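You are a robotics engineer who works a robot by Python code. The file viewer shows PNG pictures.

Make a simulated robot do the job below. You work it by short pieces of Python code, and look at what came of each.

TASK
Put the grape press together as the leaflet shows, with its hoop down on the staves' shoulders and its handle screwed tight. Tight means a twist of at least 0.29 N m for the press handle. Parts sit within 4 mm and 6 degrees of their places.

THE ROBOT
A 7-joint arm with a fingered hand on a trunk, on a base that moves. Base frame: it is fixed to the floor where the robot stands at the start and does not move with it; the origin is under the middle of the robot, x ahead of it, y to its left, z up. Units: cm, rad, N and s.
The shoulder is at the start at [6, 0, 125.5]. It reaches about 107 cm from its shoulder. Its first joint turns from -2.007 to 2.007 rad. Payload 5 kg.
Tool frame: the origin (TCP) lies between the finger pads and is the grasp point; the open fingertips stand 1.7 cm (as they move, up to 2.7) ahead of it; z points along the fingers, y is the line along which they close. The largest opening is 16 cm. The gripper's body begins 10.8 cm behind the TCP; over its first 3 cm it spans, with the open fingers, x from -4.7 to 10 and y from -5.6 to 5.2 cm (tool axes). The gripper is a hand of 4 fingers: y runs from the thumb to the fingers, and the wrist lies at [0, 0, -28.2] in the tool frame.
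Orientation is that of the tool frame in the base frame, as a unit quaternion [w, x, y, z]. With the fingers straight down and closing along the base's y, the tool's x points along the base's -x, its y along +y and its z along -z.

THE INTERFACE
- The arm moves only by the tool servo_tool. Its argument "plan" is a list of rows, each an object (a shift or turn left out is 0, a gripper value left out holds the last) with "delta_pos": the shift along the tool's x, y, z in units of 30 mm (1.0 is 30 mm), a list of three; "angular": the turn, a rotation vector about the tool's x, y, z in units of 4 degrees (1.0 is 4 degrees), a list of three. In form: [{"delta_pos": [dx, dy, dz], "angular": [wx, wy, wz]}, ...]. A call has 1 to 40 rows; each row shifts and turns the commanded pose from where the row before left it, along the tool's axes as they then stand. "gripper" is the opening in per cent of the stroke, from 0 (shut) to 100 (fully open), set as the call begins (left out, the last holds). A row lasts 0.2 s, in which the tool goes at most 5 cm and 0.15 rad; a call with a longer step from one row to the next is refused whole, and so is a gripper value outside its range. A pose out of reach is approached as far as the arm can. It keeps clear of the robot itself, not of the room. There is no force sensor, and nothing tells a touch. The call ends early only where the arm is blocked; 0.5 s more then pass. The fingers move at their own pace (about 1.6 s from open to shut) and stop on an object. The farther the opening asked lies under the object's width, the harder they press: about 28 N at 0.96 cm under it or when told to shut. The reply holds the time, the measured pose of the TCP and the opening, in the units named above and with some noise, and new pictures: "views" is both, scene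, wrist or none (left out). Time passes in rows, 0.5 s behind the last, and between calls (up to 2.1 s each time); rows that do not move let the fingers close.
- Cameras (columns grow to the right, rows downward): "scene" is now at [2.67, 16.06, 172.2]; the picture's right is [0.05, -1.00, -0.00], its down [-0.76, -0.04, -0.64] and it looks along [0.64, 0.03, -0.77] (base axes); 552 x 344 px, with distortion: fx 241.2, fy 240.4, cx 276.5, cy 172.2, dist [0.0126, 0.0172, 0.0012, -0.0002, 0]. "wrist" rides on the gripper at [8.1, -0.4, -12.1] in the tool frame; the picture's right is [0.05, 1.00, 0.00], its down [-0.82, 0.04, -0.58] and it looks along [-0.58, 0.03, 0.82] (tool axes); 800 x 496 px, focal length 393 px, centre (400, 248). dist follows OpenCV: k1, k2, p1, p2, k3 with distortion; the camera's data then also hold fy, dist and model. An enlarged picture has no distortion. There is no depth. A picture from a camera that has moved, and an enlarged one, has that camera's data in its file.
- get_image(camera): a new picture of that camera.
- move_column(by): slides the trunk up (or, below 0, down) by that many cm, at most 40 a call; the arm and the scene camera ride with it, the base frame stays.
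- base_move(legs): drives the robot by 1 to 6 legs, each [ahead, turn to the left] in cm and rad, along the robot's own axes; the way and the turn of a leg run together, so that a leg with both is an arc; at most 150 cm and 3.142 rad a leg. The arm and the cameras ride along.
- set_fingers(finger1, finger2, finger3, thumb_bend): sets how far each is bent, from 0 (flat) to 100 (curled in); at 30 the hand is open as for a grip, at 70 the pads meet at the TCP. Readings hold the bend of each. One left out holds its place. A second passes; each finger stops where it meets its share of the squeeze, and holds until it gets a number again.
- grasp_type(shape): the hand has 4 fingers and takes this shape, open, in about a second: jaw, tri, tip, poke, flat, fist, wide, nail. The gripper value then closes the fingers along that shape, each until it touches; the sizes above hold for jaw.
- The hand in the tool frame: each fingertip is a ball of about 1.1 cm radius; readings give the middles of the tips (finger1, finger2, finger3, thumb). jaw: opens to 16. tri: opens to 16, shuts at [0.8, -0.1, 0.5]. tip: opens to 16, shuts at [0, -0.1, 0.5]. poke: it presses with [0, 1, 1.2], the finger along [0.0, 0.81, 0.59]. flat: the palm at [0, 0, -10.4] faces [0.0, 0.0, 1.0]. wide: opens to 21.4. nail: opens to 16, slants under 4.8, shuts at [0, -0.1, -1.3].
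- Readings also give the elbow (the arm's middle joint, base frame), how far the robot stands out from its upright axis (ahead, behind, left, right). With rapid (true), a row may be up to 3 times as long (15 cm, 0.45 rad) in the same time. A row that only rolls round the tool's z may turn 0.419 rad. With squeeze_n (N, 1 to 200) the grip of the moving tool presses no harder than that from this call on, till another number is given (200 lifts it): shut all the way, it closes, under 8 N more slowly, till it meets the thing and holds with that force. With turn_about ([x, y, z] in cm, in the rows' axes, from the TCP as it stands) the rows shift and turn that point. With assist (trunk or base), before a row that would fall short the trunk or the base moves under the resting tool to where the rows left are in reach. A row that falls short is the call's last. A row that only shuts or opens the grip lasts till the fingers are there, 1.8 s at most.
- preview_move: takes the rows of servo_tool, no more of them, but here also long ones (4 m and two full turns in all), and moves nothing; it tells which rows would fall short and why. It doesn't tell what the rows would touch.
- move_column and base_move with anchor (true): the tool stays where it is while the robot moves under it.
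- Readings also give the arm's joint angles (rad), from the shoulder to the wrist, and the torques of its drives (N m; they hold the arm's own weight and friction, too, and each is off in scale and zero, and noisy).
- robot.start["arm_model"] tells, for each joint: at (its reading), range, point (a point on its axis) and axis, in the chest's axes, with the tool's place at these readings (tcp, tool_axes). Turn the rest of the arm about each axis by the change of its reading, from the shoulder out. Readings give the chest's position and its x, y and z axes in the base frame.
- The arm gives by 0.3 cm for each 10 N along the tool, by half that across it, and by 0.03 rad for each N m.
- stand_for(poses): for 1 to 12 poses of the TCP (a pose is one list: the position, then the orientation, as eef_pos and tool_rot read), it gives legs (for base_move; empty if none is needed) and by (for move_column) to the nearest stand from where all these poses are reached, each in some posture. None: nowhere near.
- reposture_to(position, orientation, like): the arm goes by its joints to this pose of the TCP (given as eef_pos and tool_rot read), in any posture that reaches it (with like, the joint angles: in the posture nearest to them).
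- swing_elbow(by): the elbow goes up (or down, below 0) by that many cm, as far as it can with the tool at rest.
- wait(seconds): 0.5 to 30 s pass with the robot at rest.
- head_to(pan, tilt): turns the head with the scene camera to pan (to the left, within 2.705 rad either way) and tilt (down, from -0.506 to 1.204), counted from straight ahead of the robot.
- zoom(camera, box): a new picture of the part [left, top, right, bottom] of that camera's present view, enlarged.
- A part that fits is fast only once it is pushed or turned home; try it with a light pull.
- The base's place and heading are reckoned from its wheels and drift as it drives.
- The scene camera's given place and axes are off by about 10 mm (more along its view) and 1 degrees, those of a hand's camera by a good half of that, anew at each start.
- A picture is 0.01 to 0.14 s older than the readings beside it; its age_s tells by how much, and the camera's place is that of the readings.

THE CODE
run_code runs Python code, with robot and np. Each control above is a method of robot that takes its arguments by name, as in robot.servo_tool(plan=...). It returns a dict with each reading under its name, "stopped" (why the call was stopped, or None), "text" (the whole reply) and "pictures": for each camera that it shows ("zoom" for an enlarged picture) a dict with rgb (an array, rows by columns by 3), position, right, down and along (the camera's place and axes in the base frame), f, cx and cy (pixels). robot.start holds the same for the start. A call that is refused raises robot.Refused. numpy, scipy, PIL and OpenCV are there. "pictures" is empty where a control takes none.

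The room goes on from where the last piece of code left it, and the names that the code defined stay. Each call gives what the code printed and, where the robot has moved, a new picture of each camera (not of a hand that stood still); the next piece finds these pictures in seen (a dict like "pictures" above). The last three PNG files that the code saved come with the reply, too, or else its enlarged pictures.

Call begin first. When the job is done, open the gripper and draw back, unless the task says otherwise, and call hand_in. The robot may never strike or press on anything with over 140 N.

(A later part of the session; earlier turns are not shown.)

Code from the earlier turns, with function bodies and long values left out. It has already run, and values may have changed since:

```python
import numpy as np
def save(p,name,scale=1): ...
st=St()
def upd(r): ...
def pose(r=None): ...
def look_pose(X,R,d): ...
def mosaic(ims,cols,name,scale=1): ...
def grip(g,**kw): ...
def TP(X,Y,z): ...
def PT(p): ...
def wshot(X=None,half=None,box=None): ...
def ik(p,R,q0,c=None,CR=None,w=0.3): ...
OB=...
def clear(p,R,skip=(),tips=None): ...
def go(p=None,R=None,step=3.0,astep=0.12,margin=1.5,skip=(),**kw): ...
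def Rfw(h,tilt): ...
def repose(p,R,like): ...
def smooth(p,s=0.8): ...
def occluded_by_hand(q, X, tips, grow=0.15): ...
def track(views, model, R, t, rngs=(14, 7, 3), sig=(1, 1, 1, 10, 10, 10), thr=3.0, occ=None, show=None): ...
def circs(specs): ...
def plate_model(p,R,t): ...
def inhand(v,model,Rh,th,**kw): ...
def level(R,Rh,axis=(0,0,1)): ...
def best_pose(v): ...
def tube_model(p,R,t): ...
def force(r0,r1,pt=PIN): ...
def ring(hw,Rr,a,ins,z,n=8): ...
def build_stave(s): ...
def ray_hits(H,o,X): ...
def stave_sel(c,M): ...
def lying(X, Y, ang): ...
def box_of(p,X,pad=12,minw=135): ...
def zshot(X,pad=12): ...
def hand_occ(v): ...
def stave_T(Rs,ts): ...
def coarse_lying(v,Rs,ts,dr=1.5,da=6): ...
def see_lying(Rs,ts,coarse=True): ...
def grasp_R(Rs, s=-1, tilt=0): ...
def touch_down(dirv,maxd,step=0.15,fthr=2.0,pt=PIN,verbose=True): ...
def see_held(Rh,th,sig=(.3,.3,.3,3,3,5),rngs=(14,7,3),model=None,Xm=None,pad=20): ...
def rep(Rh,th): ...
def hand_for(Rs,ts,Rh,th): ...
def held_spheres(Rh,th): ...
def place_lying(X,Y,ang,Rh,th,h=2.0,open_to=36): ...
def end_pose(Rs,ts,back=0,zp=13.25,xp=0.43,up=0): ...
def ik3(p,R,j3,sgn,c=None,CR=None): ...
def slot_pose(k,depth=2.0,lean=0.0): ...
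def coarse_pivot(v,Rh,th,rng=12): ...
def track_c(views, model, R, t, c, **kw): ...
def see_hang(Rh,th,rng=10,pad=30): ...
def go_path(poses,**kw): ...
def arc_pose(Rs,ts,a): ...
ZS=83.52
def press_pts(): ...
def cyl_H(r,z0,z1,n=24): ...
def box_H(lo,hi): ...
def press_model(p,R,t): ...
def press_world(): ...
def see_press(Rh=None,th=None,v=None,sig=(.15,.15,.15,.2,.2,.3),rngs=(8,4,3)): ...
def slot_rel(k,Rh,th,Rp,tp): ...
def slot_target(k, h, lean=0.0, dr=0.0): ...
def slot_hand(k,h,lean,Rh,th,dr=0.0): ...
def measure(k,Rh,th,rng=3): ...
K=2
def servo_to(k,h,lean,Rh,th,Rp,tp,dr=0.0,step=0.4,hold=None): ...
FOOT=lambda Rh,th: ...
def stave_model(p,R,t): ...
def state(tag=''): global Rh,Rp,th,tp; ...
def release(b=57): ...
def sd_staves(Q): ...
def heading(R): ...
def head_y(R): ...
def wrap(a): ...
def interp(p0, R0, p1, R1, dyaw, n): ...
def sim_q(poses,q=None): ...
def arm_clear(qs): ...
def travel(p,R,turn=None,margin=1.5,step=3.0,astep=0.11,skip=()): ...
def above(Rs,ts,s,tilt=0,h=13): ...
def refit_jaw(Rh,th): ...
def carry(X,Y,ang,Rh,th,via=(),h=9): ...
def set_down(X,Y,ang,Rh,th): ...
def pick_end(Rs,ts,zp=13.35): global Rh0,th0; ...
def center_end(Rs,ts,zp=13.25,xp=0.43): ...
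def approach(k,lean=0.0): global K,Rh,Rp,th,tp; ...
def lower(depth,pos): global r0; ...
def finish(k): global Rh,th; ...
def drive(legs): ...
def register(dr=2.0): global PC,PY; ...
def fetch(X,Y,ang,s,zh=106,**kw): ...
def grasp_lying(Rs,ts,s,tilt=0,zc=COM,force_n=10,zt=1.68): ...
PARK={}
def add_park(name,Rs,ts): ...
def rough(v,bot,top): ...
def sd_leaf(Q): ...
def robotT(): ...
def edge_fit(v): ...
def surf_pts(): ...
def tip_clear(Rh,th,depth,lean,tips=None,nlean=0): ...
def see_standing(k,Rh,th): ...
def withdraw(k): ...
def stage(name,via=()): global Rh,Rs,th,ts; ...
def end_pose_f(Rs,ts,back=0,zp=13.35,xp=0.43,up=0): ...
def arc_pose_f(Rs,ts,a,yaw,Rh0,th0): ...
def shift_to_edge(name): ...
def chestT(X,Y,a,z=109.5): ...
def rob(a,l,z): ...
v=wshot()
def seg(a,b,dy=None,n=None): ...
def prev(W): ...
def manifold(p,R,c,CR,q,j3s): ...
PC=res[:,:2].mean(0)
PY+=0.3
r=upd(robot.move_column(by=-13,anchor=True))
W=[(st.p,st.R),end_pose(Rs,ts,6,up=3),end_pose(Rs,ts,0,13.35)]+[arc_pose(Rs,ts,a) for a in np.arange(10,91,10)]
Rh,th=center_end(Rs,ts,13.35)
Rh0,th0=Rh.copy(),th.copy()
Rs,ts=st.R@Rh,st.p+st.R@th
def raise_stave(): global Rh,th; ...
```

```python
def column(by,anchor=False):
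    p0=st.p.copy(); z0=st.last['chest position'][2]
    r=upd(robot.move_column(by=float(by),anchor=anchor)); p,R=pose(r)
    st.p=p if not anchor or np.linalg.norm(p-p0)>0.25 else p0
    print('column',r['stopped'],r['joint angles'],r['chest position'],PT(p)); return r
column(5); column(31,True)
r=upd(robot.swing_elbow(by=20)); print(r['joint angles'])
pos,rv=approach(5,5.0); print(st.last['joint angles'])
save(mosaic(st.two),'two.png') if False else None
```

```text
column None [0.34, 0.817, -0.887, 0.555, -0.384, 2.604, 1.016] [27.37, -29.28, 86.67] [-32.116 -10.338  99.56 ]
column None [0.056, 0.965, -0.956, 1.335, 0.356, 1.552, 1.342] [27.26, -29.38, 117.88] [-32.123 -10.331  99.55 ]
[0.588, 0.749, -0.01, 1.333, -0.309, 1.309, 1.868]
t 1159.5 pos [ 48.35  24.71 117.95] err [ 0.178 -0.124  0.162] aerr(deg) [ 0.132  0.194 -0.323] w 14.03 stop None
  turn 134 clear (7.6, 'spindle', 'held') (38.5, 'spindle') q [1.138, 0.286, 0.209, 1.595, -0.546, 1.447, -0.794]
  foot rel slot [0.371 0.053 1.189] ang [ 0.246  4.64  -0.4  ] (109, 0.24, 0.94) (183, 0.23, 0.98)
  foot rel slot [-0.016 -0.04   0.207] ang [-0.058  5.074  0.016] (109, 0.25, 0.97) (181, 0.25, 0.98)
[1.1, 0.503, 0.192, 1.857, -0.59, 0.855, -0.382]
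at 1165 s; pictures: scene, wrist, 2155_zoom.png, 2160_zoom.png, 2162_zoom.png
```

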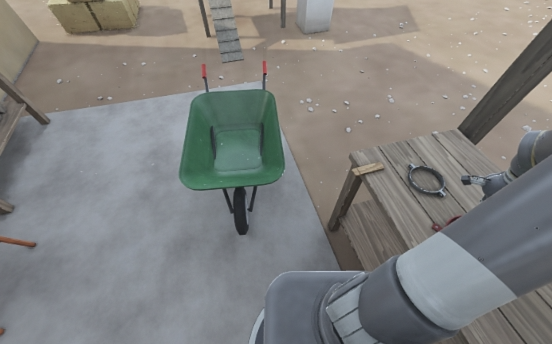

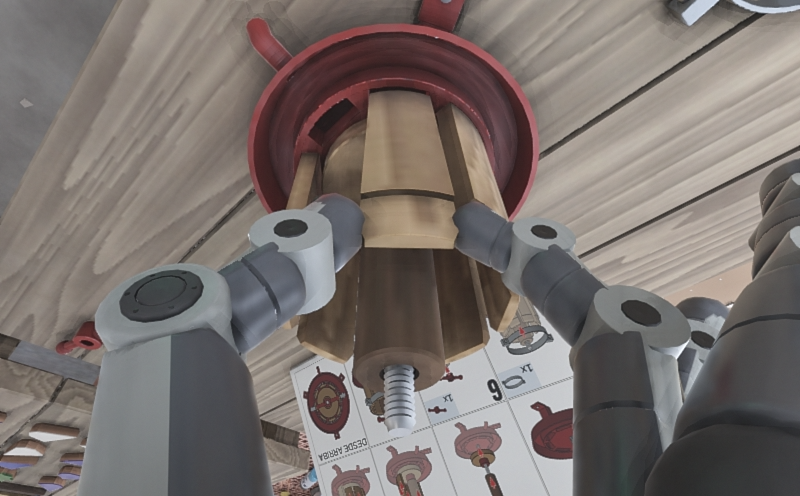

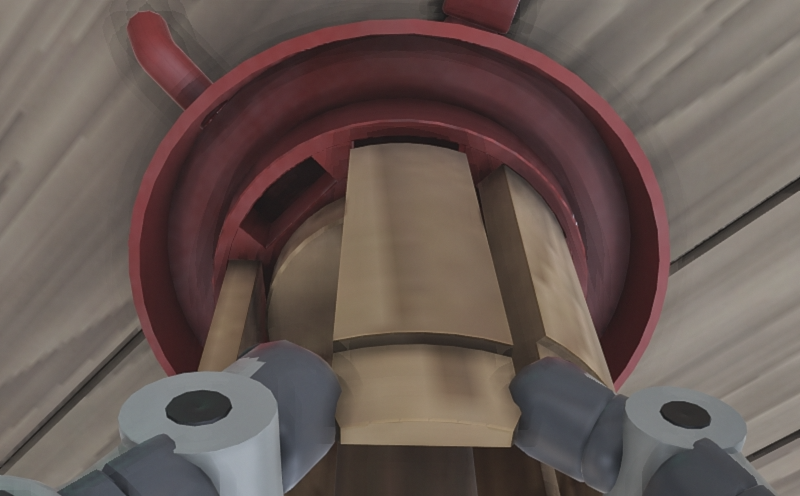

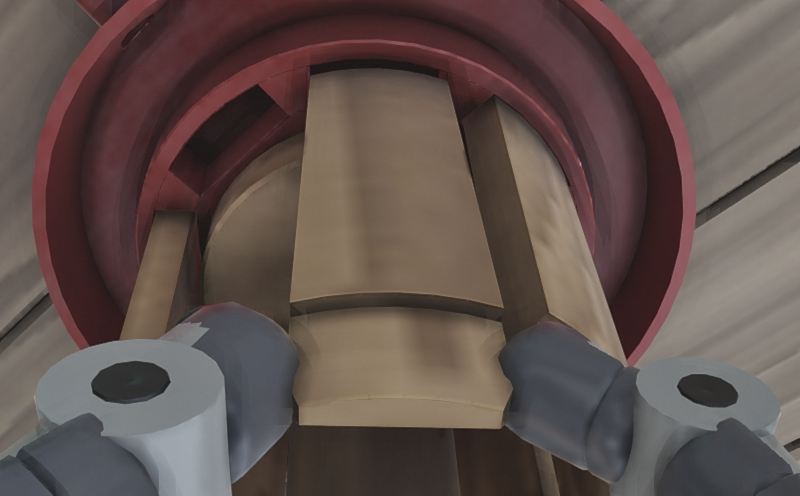

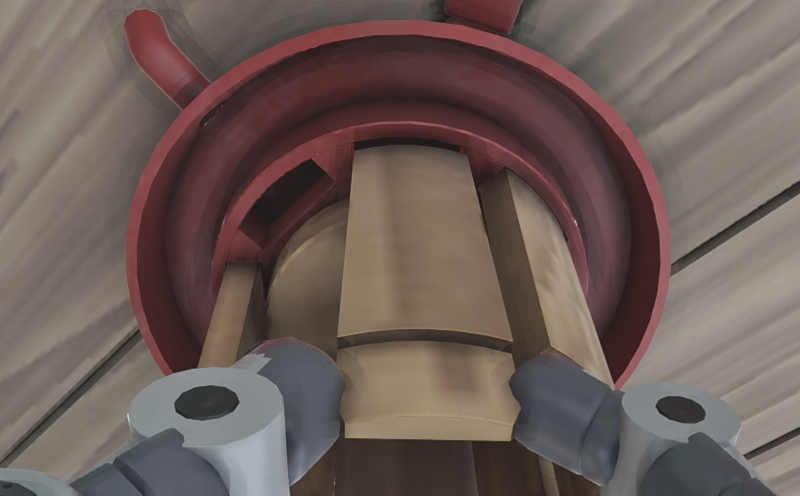

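```python
pos,rv,F=lower(1.3,pos); assert pos[2]<-1
release(); Rh,th,pos,rv=see_standing(K,Rh,th)
```

```text
in [ 0.025 -0.039 -0.211] [ 0.103  4.716 -0.339] F [ 0.19  -0.17  -0.424] pin [ 0.355  0.037 13.231]
  in [ 0.039 -0.036 -0.681] [ 0.178  4.768 -0.269] F [ 0.146 -0.203 -0.112] pin [ 0.355  0.038 13.234]
  in [ 0.026 -0.039 -1.114] [ 0.26   4.794 -0.3  ] F [ 0.103 -0.123 -0.871] pin [ 0.353  0.037 13.231]
  in [ 0.021 -0.034 -1.292] [ 0.266  4.751 -0.412] F [ 0.033 -0.29   0.495] pin [ 0.354  0.036 13.228]
released [0.05, 3.91, 0.59] [0.0, -4.12, 0.4]
standing [ 0.05  -0.03  -1.845] [-0.02   0.31  -0.379] (101, 0.32, 0.88)
at 1172 s; pictures: scene, wrist, 2192_zoom.png, 2197_zoom.png, 2200_zoom.png
```

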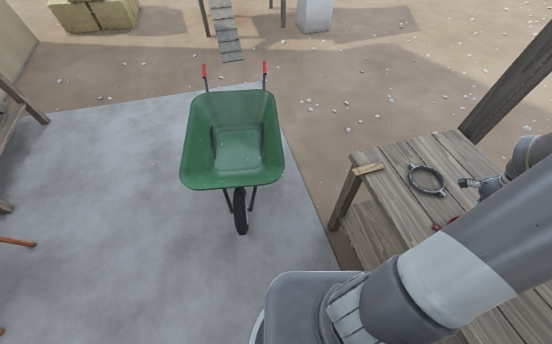

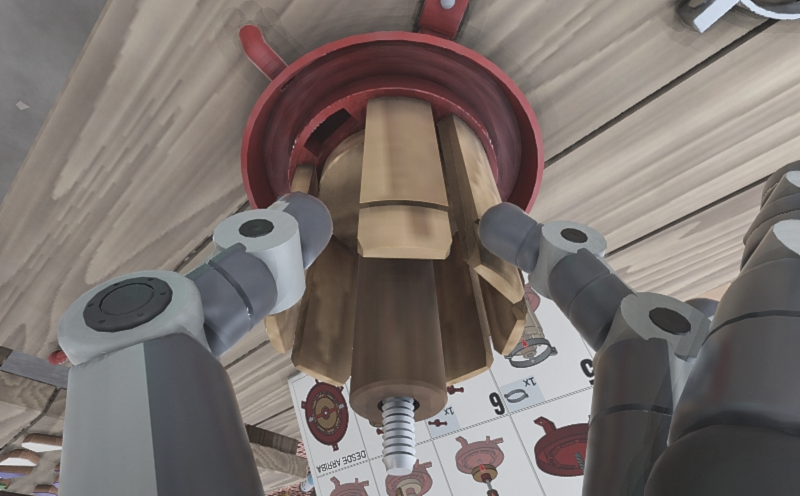

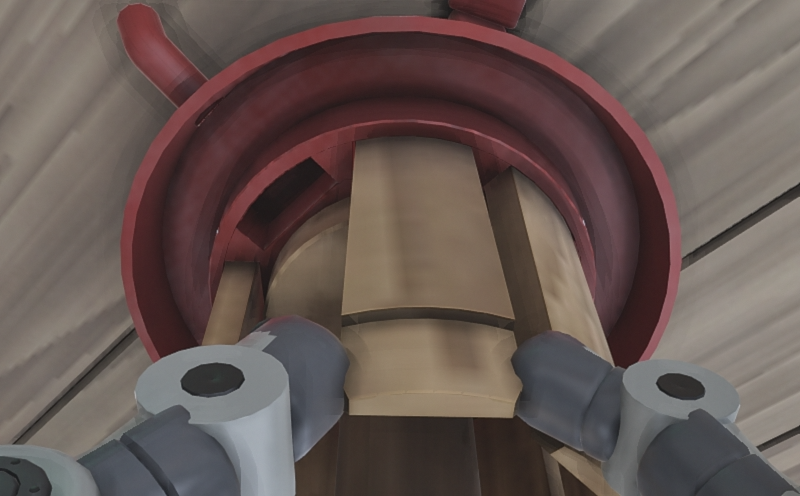

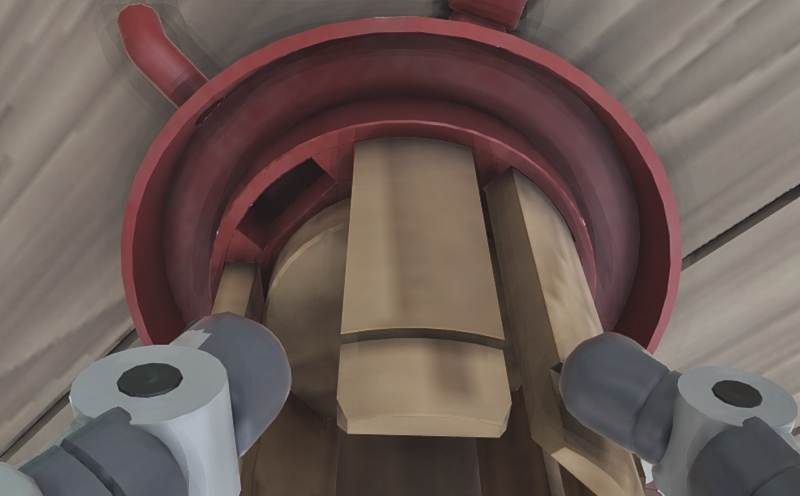

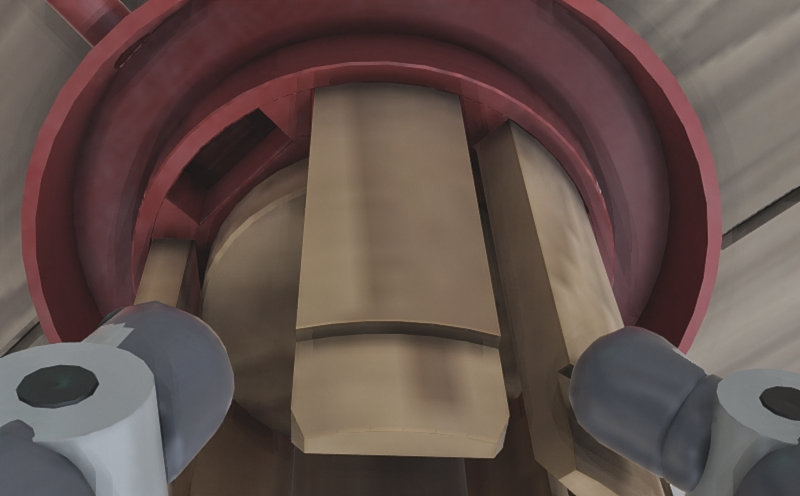

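```python
withdraw(5)
upd(robot.grasp_type(shape='tip')); grip(38); st.zmin=-1
STG=(PARK['H'][0],-16.9,-90)
travel(TP(-34,-24,116),Rfw(PY+30,20))
column(-9,True)
p=TP(STG[0],-30,110); R=Rfw(PY,55)
q,e=ik(p,R,[-1.2,0.9,-1.55,1.8,-0.25,0.9,2.6]); print(q,e)
repose(p,R,q)
column(-14); column(-12,True)
Rs,ts=lying(*PARK['H'])
W=[(st.p,st.R),end_pose(Rs,ts,6,up=3),end_pose(Rs,ts,0,13.35)]+[arc_pose(Rs,ts,a) for a in np.arange(10,91,10)]
print(prev(W))
```

```text
q [1.096, 0.326, 0.199, 1.761, -0.574, 1.159, -0.583] [32.04, -9.96, 153.58]
t 1183.4 pos [ 15.59  31.33 116.15] err [0.182 0.157 0.15 ] aerr(deg) [0.11  0.155 0.065] w 6.03 stop None
  turn -106 clear (10.69, 'spindle', 'tip1') (31.6, 'spindle') q [0.48, 0.159, 0.188, 1.847, -0.517, 0.979, 1.937]
column None [0.515, 0.108, 0.223, 1.679, -0.553, 1.236, 1.789] [27.43, -29.39, 109.1] [-33.936 -23.847 116.36 ]
[-1.121  0.918 -1.45   1.767 -0.226  0.933  2.571] 0.0007911021123449566
t 1190.7 pos [  5.62  32.37 110.08] err [0.145 0.015 0.08 ] aerr(deg) [ 0.043 -0.006 -0.271] w 6.03 stop None
[-1.122, 0.934, -1.468, 1.766, -0.199, 0.937, 2.548] [27.29, -29.39, 108.98]
column None [-1.122, 0.939, -1.468, 1.766, -0.194, 0.937, 2.546] [27.31, -29.29, 95.14] [-42.018 -29.993  95.86 ]
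column None [-1.131, 0.817, -1.581, 1.588, -0.323, 1.168, 2.358] [27.24, -29.28, 83.18] [-41.992 -29.816  96.04 ]
('would fall short: row 11 (row 11: the arm is stretched; short by 1.8 cm and 0.122 rad; the last pose is in reach with the trunk moved by 10.0 cm; with assist the robot looks for a place from which the rows are in reach)', 11)
at 1195 s; pictures: scene, wrist
```

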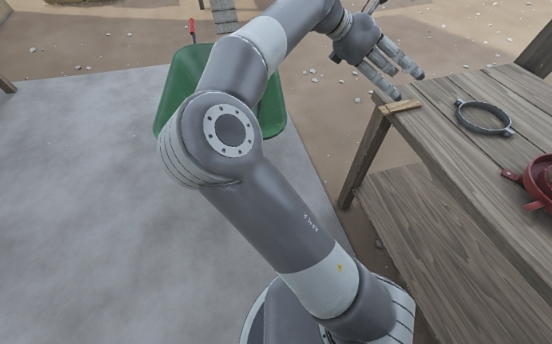

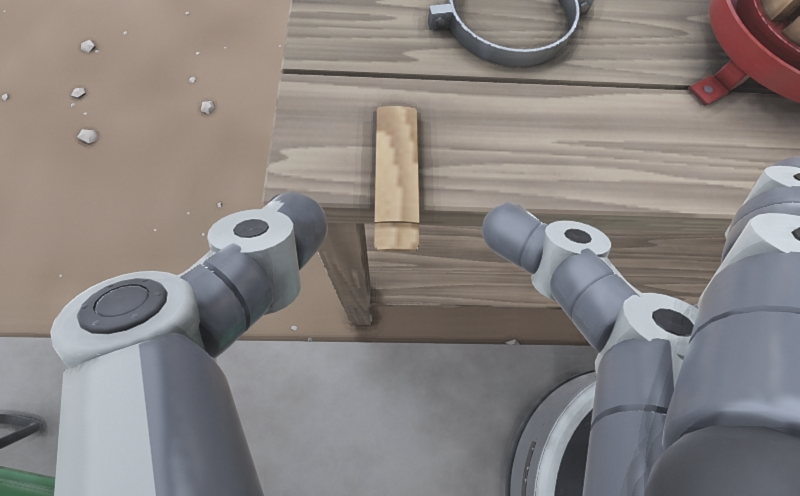

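```python
OB.pop('pkH')
go(*end_pose(Rs,ts,6,up=3),quiet=True); print('  q',st.last['joint angles'])
Rs,ts=see_lying(Rs,ts,True); assert st.fitq[0]>90 and st.fitq[2]>0.75
go(*end_pose(Rs,ts,3),quiet=True)
Rs,ts=see_lying(Rs,ts,False); assert st.fitq[0]>90 and st.fitq[2]>0.75
Rh,th=center_end(Rs,ts,13.35); Rh0,th0=Rh.copy(),th.copy()
print(st.last['joint angles'])
Rs,ts=st.R@Rh,st.p+st.R@th
print(prev([(st.p,st.R)]+[arc_pose(Rs,ts,a) for a in np.arange(5,66,5)]))
```

```text
q [-1.215, 1.494, -1.529, 1.89, -0.215, 0.717, 2.972]
stave [-41.931 -17.174 -89.188  78.082] (124, 0.11, 0.89)
stave [-41.981 -17.06  -89.214  77.963] (121, 0.1, 0.93)
stave [-41.992 -17.077 -89.201  78.038] (118, 0.1, 0.91)
  pinch in stave [ 0.363  0.094 13.525] (125, 0.14, 0.89)
  pinch in stave [ 0.451 -0.048 13.287] (122, 0.11, 0.9)
[-1.098, 1.552, -1.56, 1.88, -0.049, 0.595, 2.897]
('every row is in reach', 13)
at 1202 s; pictures: scene, wrist, 2231_zoom.png, 2237_zoom.png, 2242_zoom.png
```

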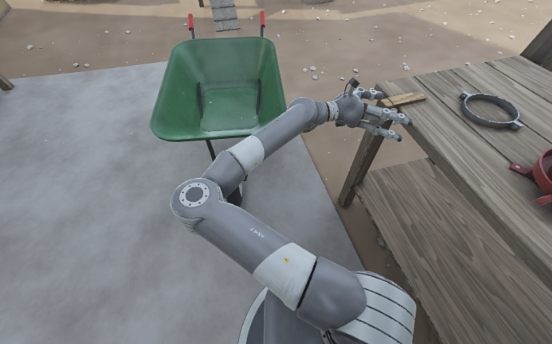

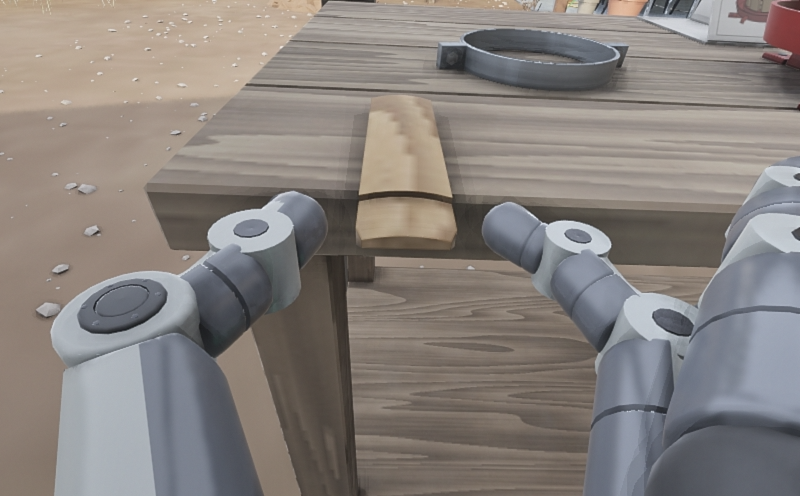

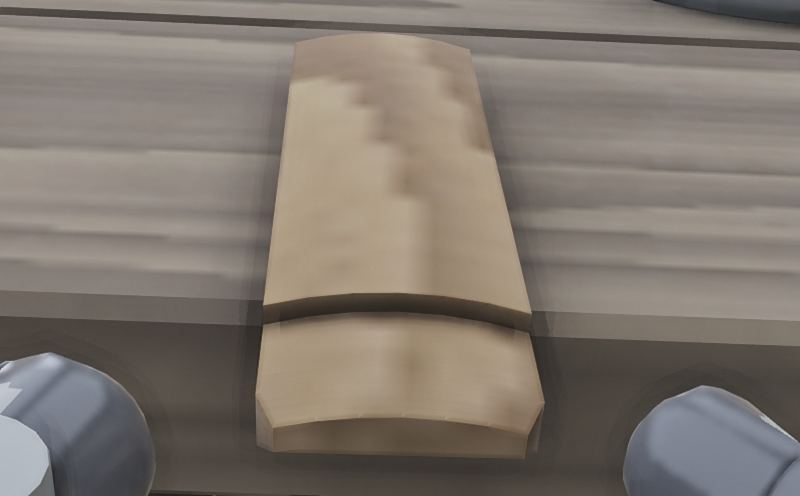

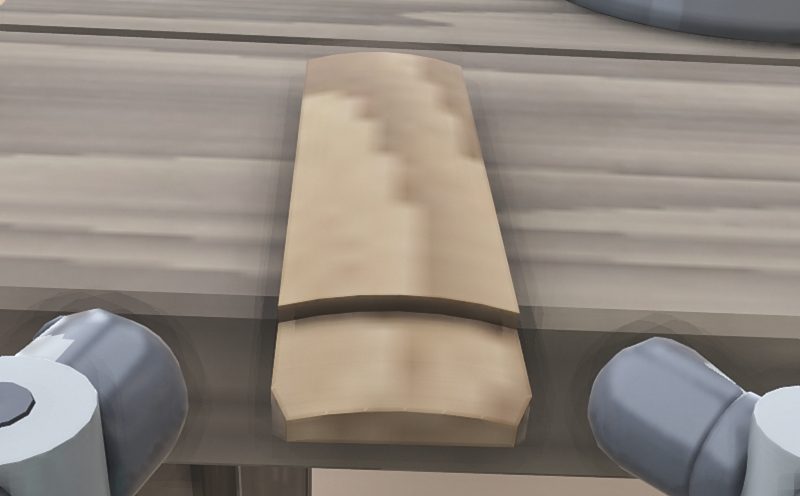

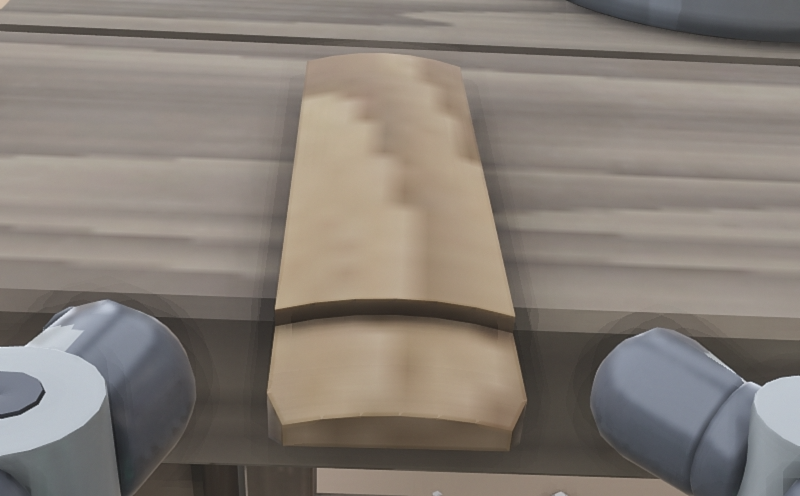

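```python
grip(0,squeeze_n=20); upd(robot.wait(seconds=1.5)); print('  w',st.last['width'],st.last['fingertips']); assert st.last['width']>3.2
upd(robot.set_fingers(finger1=2,finger3=2))
Rs,ts=st.R@Rh,st.p+st.R@th
go_path([arc_pose(Rs,ts,a) for a in np.arange(3,64,3)]); upd(robot.wait(seconds=0.5))
Rh,th=see_hang(Rh0,th0,5); rep(Rh,th); assert st.fitq[0]>70 and st.fitq[2]>0.7
up=np.array([0,0,0.7]); go(st.p+up,quiet=True,margin=-9)
column(20,True)
go_path([(arc_pose(Rs,ts,a)[0]+up,arc_pose(Rs,ts,a)[1]) for a in np.arange(66,90,3)])
go(st.p+[0,0,3],arc_pose(Rs,ts,90)[1],step=1.0,quiet=True); upd(robot.wait(seconds=0.5))
Rh,th=see_hang(Rh,th,4); rep(Rh,th); st.held=held_spheres(Rh,th); print(st.last['joint angles'])
```

```text
w 3.42 [[2.98, 9.38, 0.4], [0.03, 2.62, 0.61], [-2.93, 9.49, 0.55], [-0.01, -2.92, 0.32]]
t 1211.5 pos [15.23 42.57 90.45] err [-0.09  -0.051 -0.009] aerr(deg) [-0.23   0.209 -0.086] w 13.96 stop None
held: origin [-42.176  -9.969  78.031] n [-0.01   0.888  0.46 ] u [ 0.011 -0.46   0.888] pinch in stave [ 0.446 -0.059 13.21 ] (109, 0.09, 0.89) w 13.96
column None [-0.393, 0.852, -1.077, 1.478, 0.222, 1.1, 1.911] [27.33, -29.33, 101.77] [-41.966 -15.89   91.05 ]
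t 1218.1 pos [19.11 46.52 92.4 ] err [ 0.047 -0.155 -0.102] aerr(deg) [ 0.056  0.009 -0.049] w 13.96 stop None
held: origin [-42.189 -10.915  81.64 ] n [-0.009  1.    -0.007] u [0.006 0.007 1.   ] pinch in stave [ 0.446 -0.059 13.215] (89, 0.27, 0.89) w 13.96
[0.209, 1.004, -0.808, 0.744, 0.028, 2.0, 1.482]
at 1220 s; pictures: scene, wrist, 2253_zoom.png, 2263_zoom.png
```

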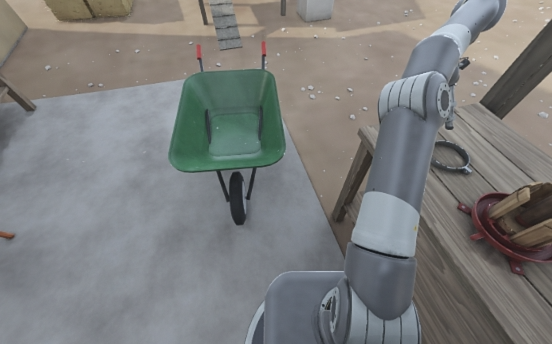

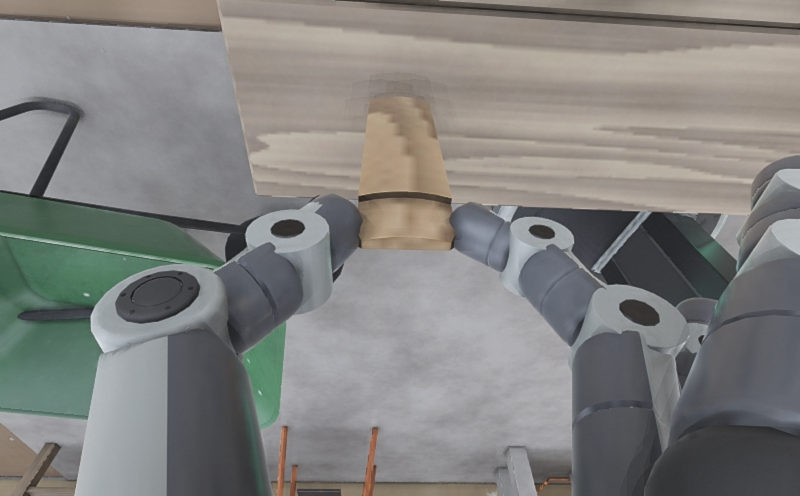

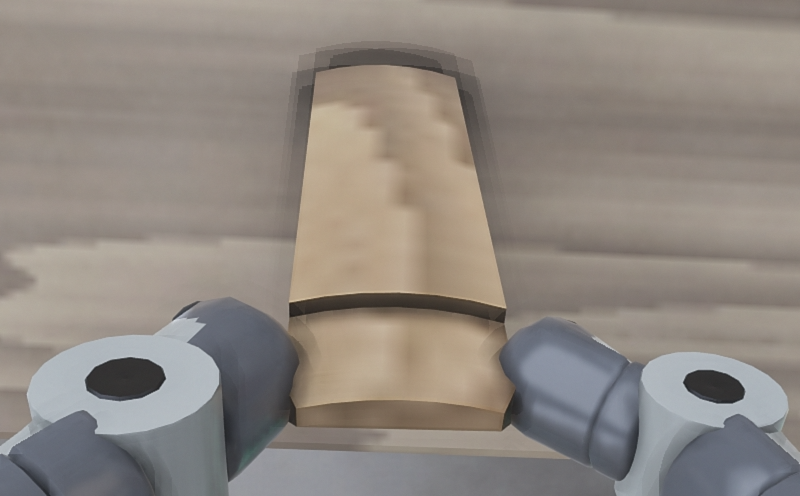

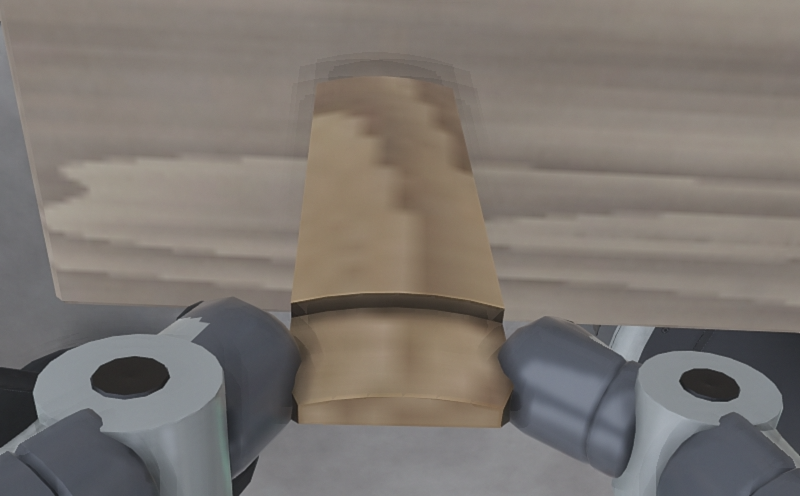

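```python
column(22)
go(TP(-32,-12,116),quiet=True)
r=upd(robot.swing_elbow(by=20)); print(r['joint angles'])
pos,rv=approach(6,5.0); print(st.last['joint angles'])
```

```text
column None [0.206, 1.004, -0.813, 0.747, 0.035, 1.998, 1.48] [27.33, -29.26, 123.95] [-41.884 -10.326 117.28 ]
[0.305, 0.658, -0.435, 1.274, -0.162, 1.585, 1.644]
t 1233.5 pos [ 50.6   18.93 117.78] err [-0.093 -0.056  0.026] aerr(deg) [ 0.195  0.204 -0.362] w 13.95 stop None
  turn 179 clear (7.6, 'spindle', 'held') (38.4, 'spindle') q [0.995, 0.218, -0.11, 1.843, -0.3, 1.194, -1.705]
  foot rel slot [ 0.584 -0.133  1.081] ang [ 0.001  4.684 -0.154] (107, 0.24, 0.87) (158, 0.24, 0.94)
  foot rel slot [0.111 0.017 0.282] ang [ 0.003  4.675 -0.259] (107, 0.22, 0.92) (154, 0.26, 0.98)
  foot rel slot [0.109 0.015 0.291] ang [ 0.01   4.68  -0.258] (107, 0.21, 0.92) (155, 0.26, 0.97)
  foot rel slot [-0.001  0.042  0.252] ang [-0.037  4.722 -0.218] (108, 0.21, 0.99) (156, 0.24, 0.97)
[1.042, 0.518, -0.056, 2.03, -0.117, 0.517, -1.496]
at 1240 s; pictures: scene, wrist, 2300_zoom.png, 2305_zoom.png, 2307_zoom.png
```

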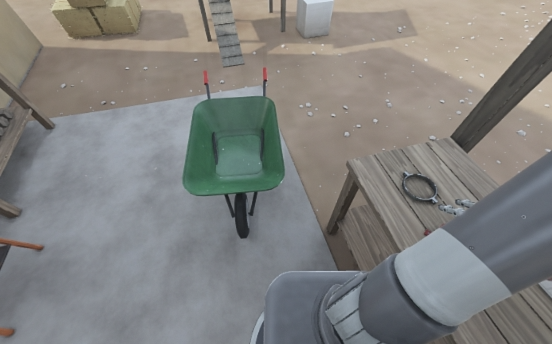

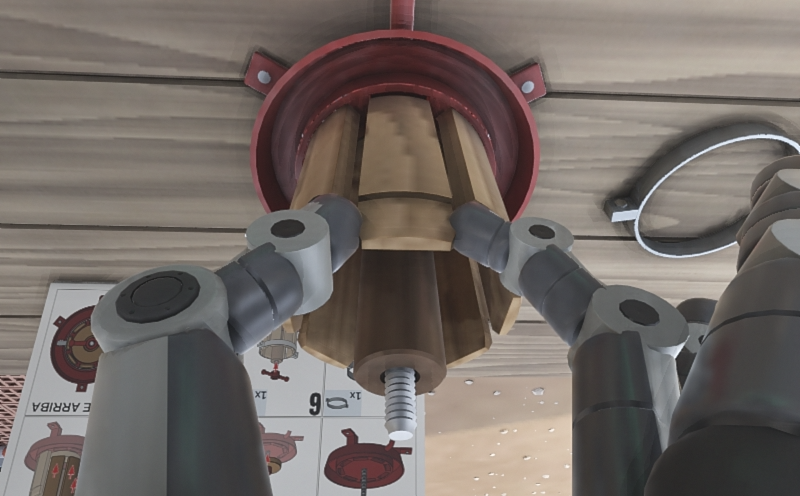

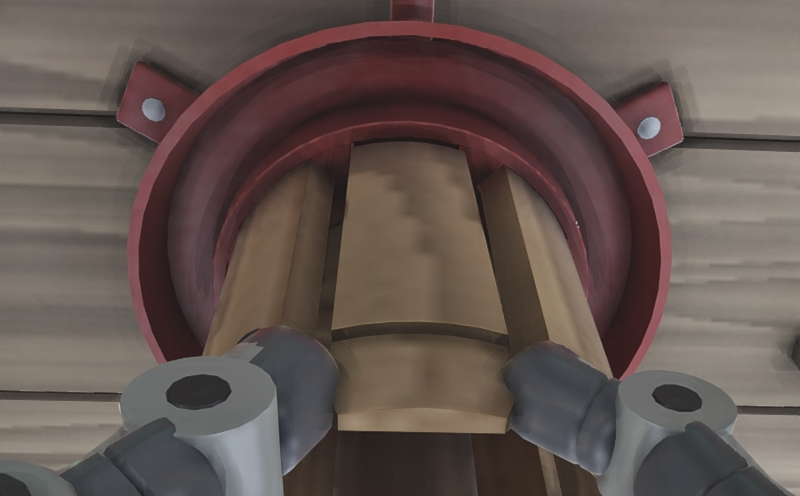

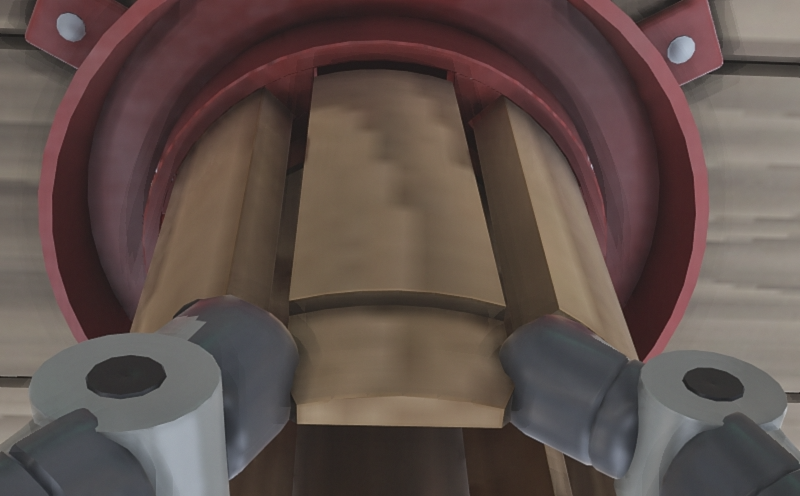

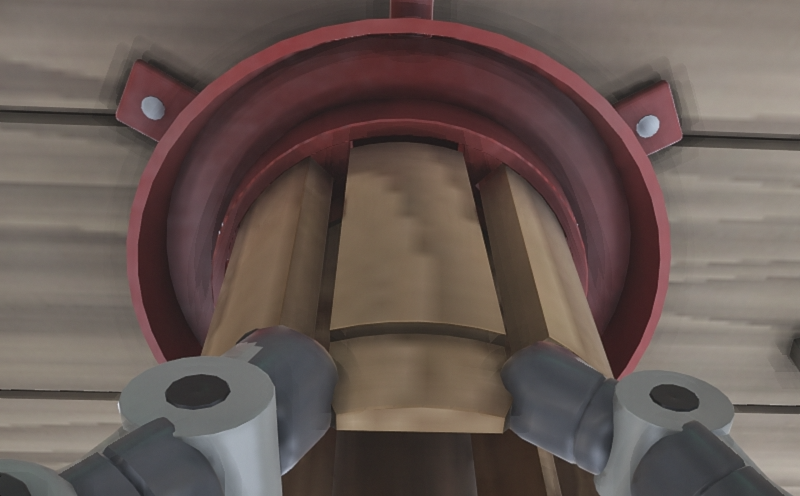

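```python
pos,rv,F=lower(1.3,pos); assert pos[2]<-1
release(); Rh,th,pos,rv=see_standing(K,Rh,th)
```

```text
in [ 0.012 -0.033 -0.197] [ 0.055  4.445 -0.563] F [ 0.025  0.223 -1.387] pin [ 0.427 -0.059 13.186]
  in [ 0.021 -0.033 -0.636] [ 0.033  4.263 -0.548] F [ 0.161  0.09  -0.783] pin [ 0.428 -0.057 13.189]
  in [ 0.031 -0.033 -1.05 ] [ 0.15   4.536 -0.564] F [ 0.149 -0.049 -0.442] pin [ 0.432 -0.06  13.19 ]
  in [ 0.031 -0.027 -1.341] [ 0.136  4.346 -0.601] F [-0.059  0.026 -0.066] pin [ 0.435 -0.056 13.199]
released [0.04, 3.89, 0.6] [0.01, -4.14, 0.39]
standing [ 0.044 -0.019 -1.852] [-0.064  0.269 -0.225] (102, 0.32, 0.87)
at 1247 s; pictures: scene, wrist, 2337_zoom.png, 2342_zoom.png, 2345_zoom.png
```

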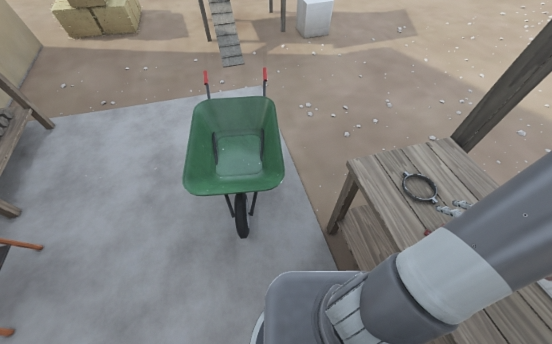

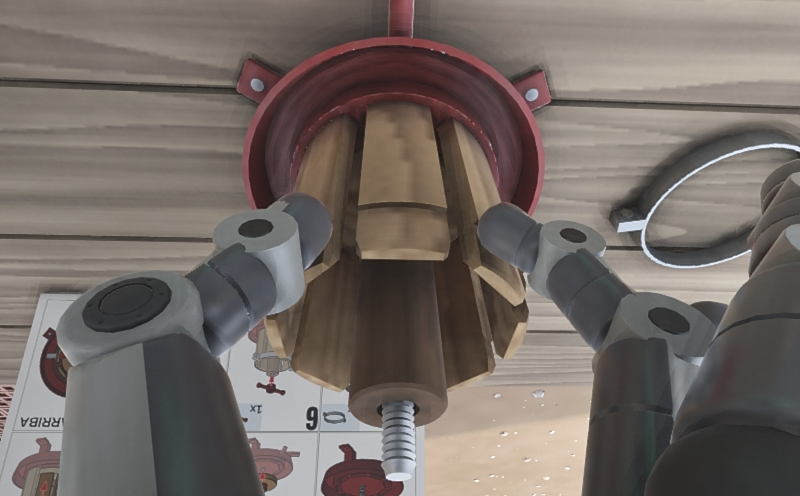

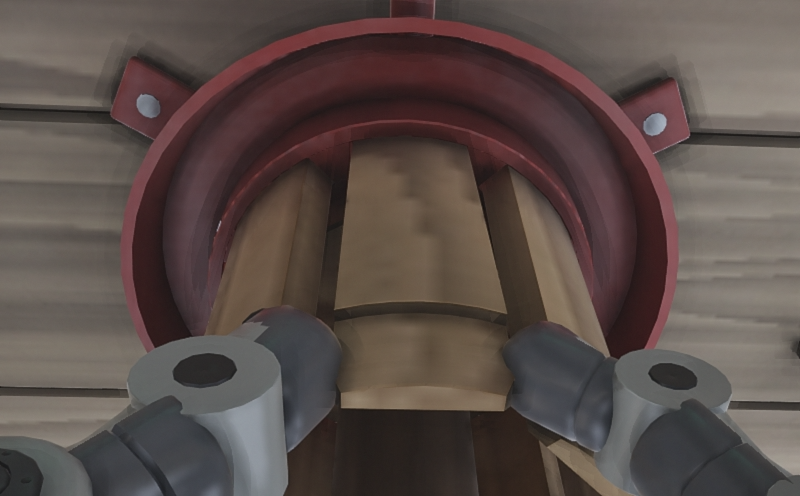

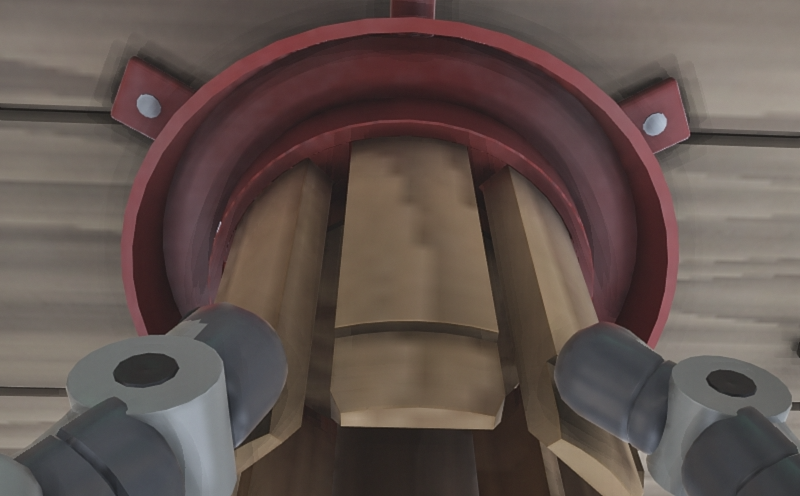

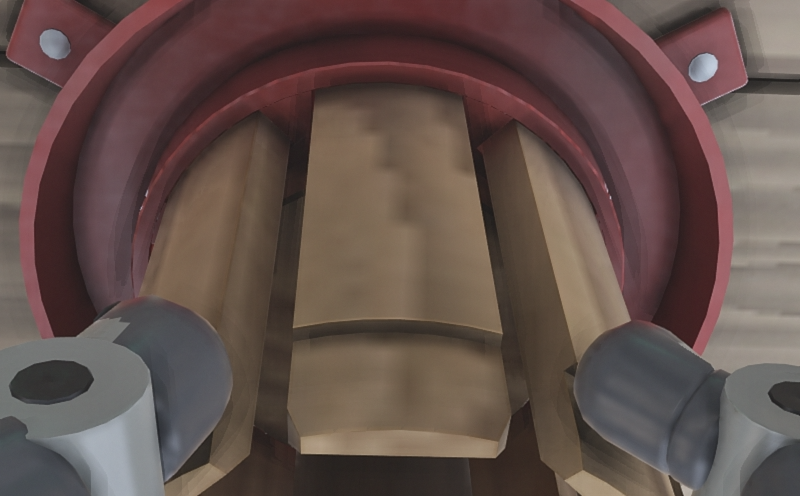

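```python
withdraw(6)
upd(robot.grasp_type(shape='jaw')); grip(100)
x,y,h=st.last['robot x, y, heading']; hd=np.degrees(h)
go(st.p+[0,0,10],quiet=True)
travel(rob(52,-12,121),Rfw(hd+40,10))
r=upd(robot.swing_elbow(by=20)); print(r['joint angles'])
pos_,hT=robotT(); drive([[0,np.radians(180-hT)]]); drive([[12,0]]); pos_,hT=robotT(); drive([[0,np.radians(90-hT)]]); drive([[4,0]]); print(robotT())
```

```text
q [1.025, 0.283, -0.07, 1.991, -0.218, 0.833, -1.574] [31.16, -11.29, 159.7]
t 1256.4 pos [ 10.33  21.01 121.26] err [-0.315 -0.058  0.26 ] aerr(deg) [ 0.084  0.112 -0.203] w 15.98 stop None
  turn -65 clear (19.77, 'spindle', 'tip3') (41.0, 'spindle') q [0.476, 0.089, 0.148, 1.923, -0.18, 1.225, 0.136]
[0.478, 0.089, 0.148, 1.923, -0.176, 1.225, 0.129]
robot T [ 16.368 -59.613] heading 136.59313835918826 stop None tool [-35.565 -48.09  121.29 ]
robot T [  4.58  -59.786] heading 136.7650256977275 stop None tool [-47.549 -48.174 121.21 ]
robot T [  4.526 -59.382] heading 45.26366581533504 stop None tool [ 17.007  -7.931 121.24 ]
robot T [  4.45  -55.751] heading 45.32096159484812 stop None tool [ 17.021  -4.063 121.18 ]
(array([  4.45 , -55.751]), np.float64(88.96224199671425))
at 1266 s; pictures: scene, wrist
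```

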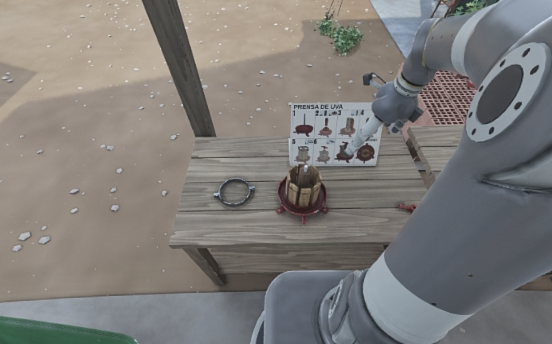

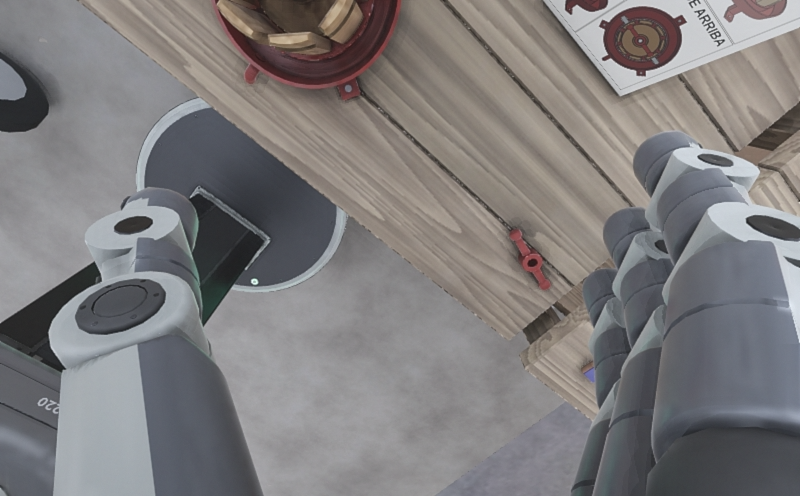

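```python
column(6,True)
res=[]
for i,(hT,tl) in enumerate([(100,30),(70,30)]):
    R=Rfw(PY-90+hT,tl); p=look_pose(np.r_[PC,ZS],R,43)
    travel(p,R); py=PY
    register(3 if i==0 else 0.4); res.append(np.r_[PC,PY]); PY=py
res=np.array(res); print(res)
PC=res[:,:2].mean(0)
```

```text
column None [0.478, 0.154, 0.152, 2.011, -0.113, 1.045, 0.166] [21.41, -18.31, 130.01] [ 16.999  -4.083 121.16 ]
t 1269.4 pos [ 57.53  27.95 111.88] err [ 0.036 -0.101  0.09 ] aerr(deg) [-0.    -0.214 -0.199] w 15.98 stop None
  turn -29 clear (9.65, 'spindle', 'tip2') (31.0, 'spindle') q [-0.052, 0.248, 0.063, 2.295, 0.283, 0.091, 1.168]
register shift [ 0.502 -0.322 -0.012] yaw -2.9999939299440115 (116, 0.16, 0.98) [0.015 0.016 0.044 0.08  0.08  2.   ]
t 1271.4 pos [ 59.44  26.81 111.89] err [ 0.079 -0.062  0.1  ] aerr(deg) [0.224 0.265 0.303] w 15.98 stop None
  turn -30 clear (9.33, 'spindle', 'tip2') (29.2, 'spindle') q [-0.965, 0.393, -0.822, 2.241, 0.033, 0.199, 2.016]
register shift [-0.025  0.102 -0.015] yaw 3.0000413602539737 (119, 0.13, 0.99) [0.014 0.016 0.042 0.08  0.08  2.   ]
[[57.079 24.755 43.359]
 [57.054 24.857 49.359]]
at 1272 s; pictures: scene, wrist, 2369_zoom.png, 2374_zoom.png
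```

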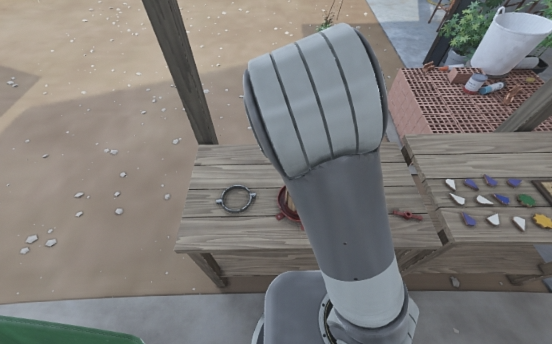

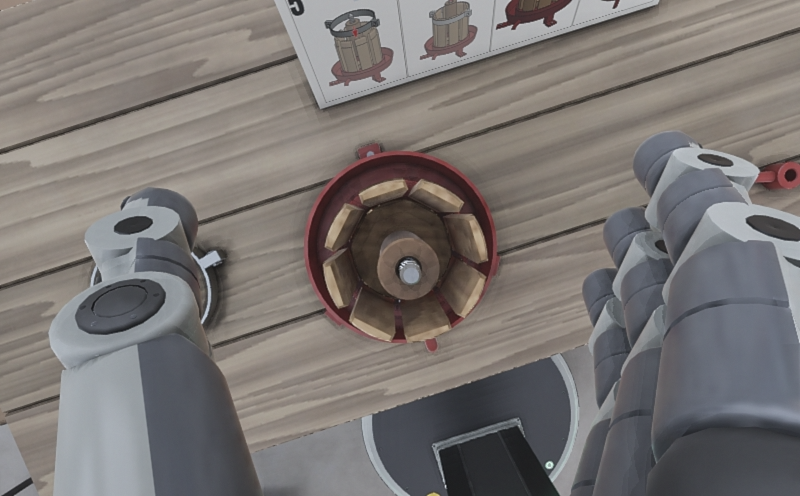

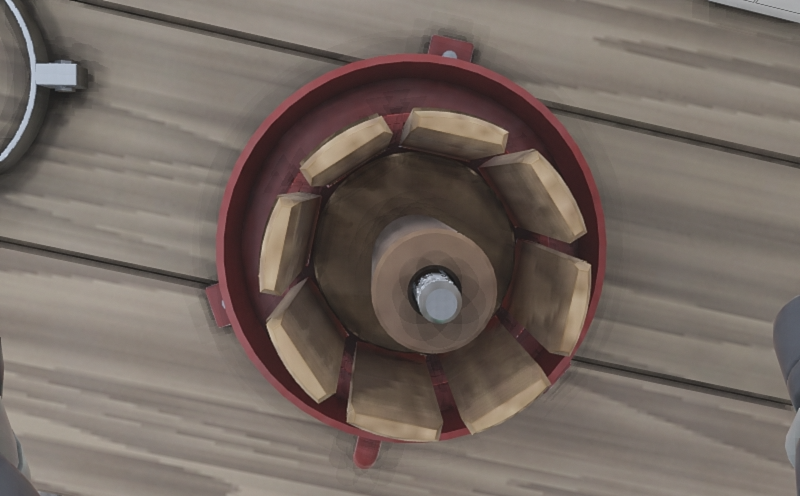

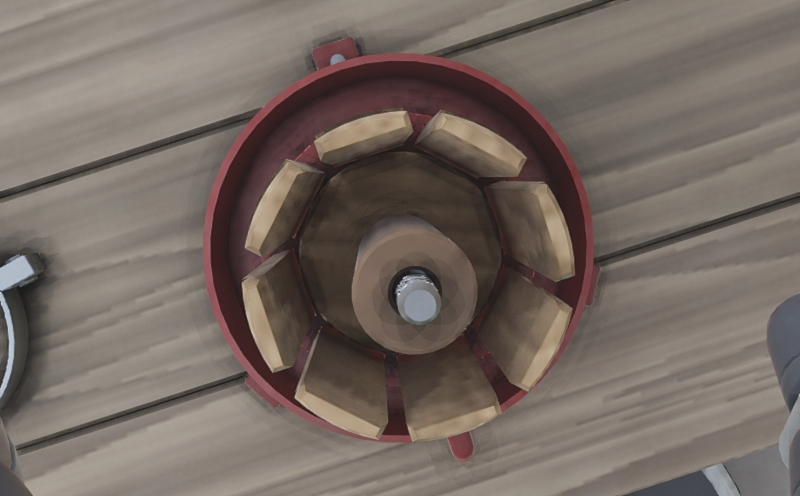

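```python
R=Rfw(PY,60); X=TP(17,20.5,85); p=look_pose(X,R,38); print(PT(p),clear(p,R))
travel(TP(17,-8,112),Rfw(PY,45)); travel(p,R); upd(robot.wait(seconds=0.5))
v=wshot(); print(edge_fit(v) if False else '')
```

```text
[ 16.265  11.04  106.435] (10.85, 'staves', 'tip3')
Traceback (most recent call last):
  File "code130", line 2, in <module>
    travel(TP(17,-8,112),Rfw(PY,45)); travel(p,R); upd(robot.wait(seconds=0.5))
    ~~~~~~^^^^^^^^^^^^^^^^^^^^^^^^^^
  File "code63", line 39, in travel
    r=go_path(ps); print('  turn %.0f'%dy,'clear',c,ac,'q',r['joint angles']); return r
  File "code56", line 28, in go_path
    if not ok: raise RuntimeError('preview: '+t)
               ^^^^^^^^^^^^^^^^^^^^^^^^^^^^^^^^^
RuntimeError: preview: would fall short: row 5, 6, 7 (row 5: joint 4 at its end (1 is at the shoulder); short by 2.9 cm and 0.07 rad; the last pose is in reach with the trunk moved by -15.0 cm; with assist the robot looks for a place from which the rows are in reach)
at 1272 s; pictures: scene, wrist
```

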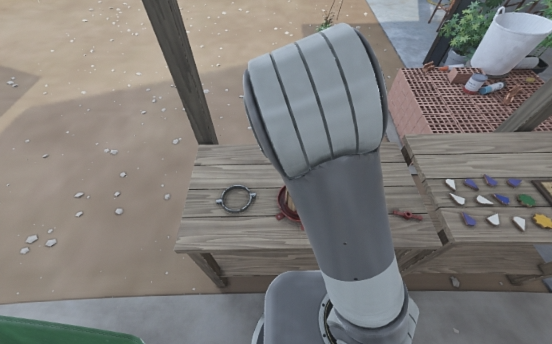

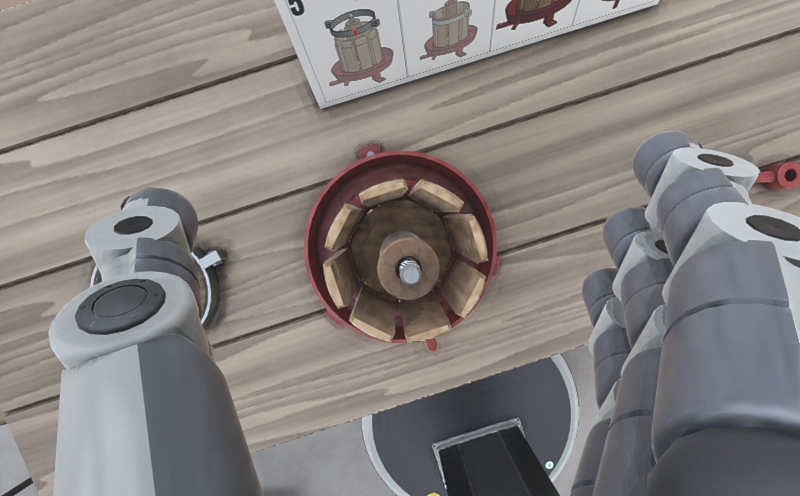

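```python
column(-6,True)
travel(TP(17,6,112),Rfw(PY,42)); upd(robot.wait(seconds=0.5))
v=wshot()
ims=[]
for X in (1.5,12,22.5,33):
    z=wshot(TP(X,20,83.5),75); ims.append(z['rgb'])
mosaic(ims,2,'leaf.png')
```

```text
column None [-1.161, 0.295, -1.028, 2.201, -0.115, 0.377, 2.039] [21.44, -18.24, 124.15] [  0.262   3.31  111.83 ]
t 1277.1 pos [ 73.53  17.26 112.18] err [ 0.021 -0.155  0.18 ] aerr(deg) [-0.139 -0.018  0.029] w 15.98 stop None
  turn 20 clear (9.97, 'spindle', 'tip3') (28.4, 'spindle') q [1.168, 0.314, 0.93, 2.267, 0.223, -0.019, 0.981]
at 1278 s; pictures: scene, wrist, leaf.png
```

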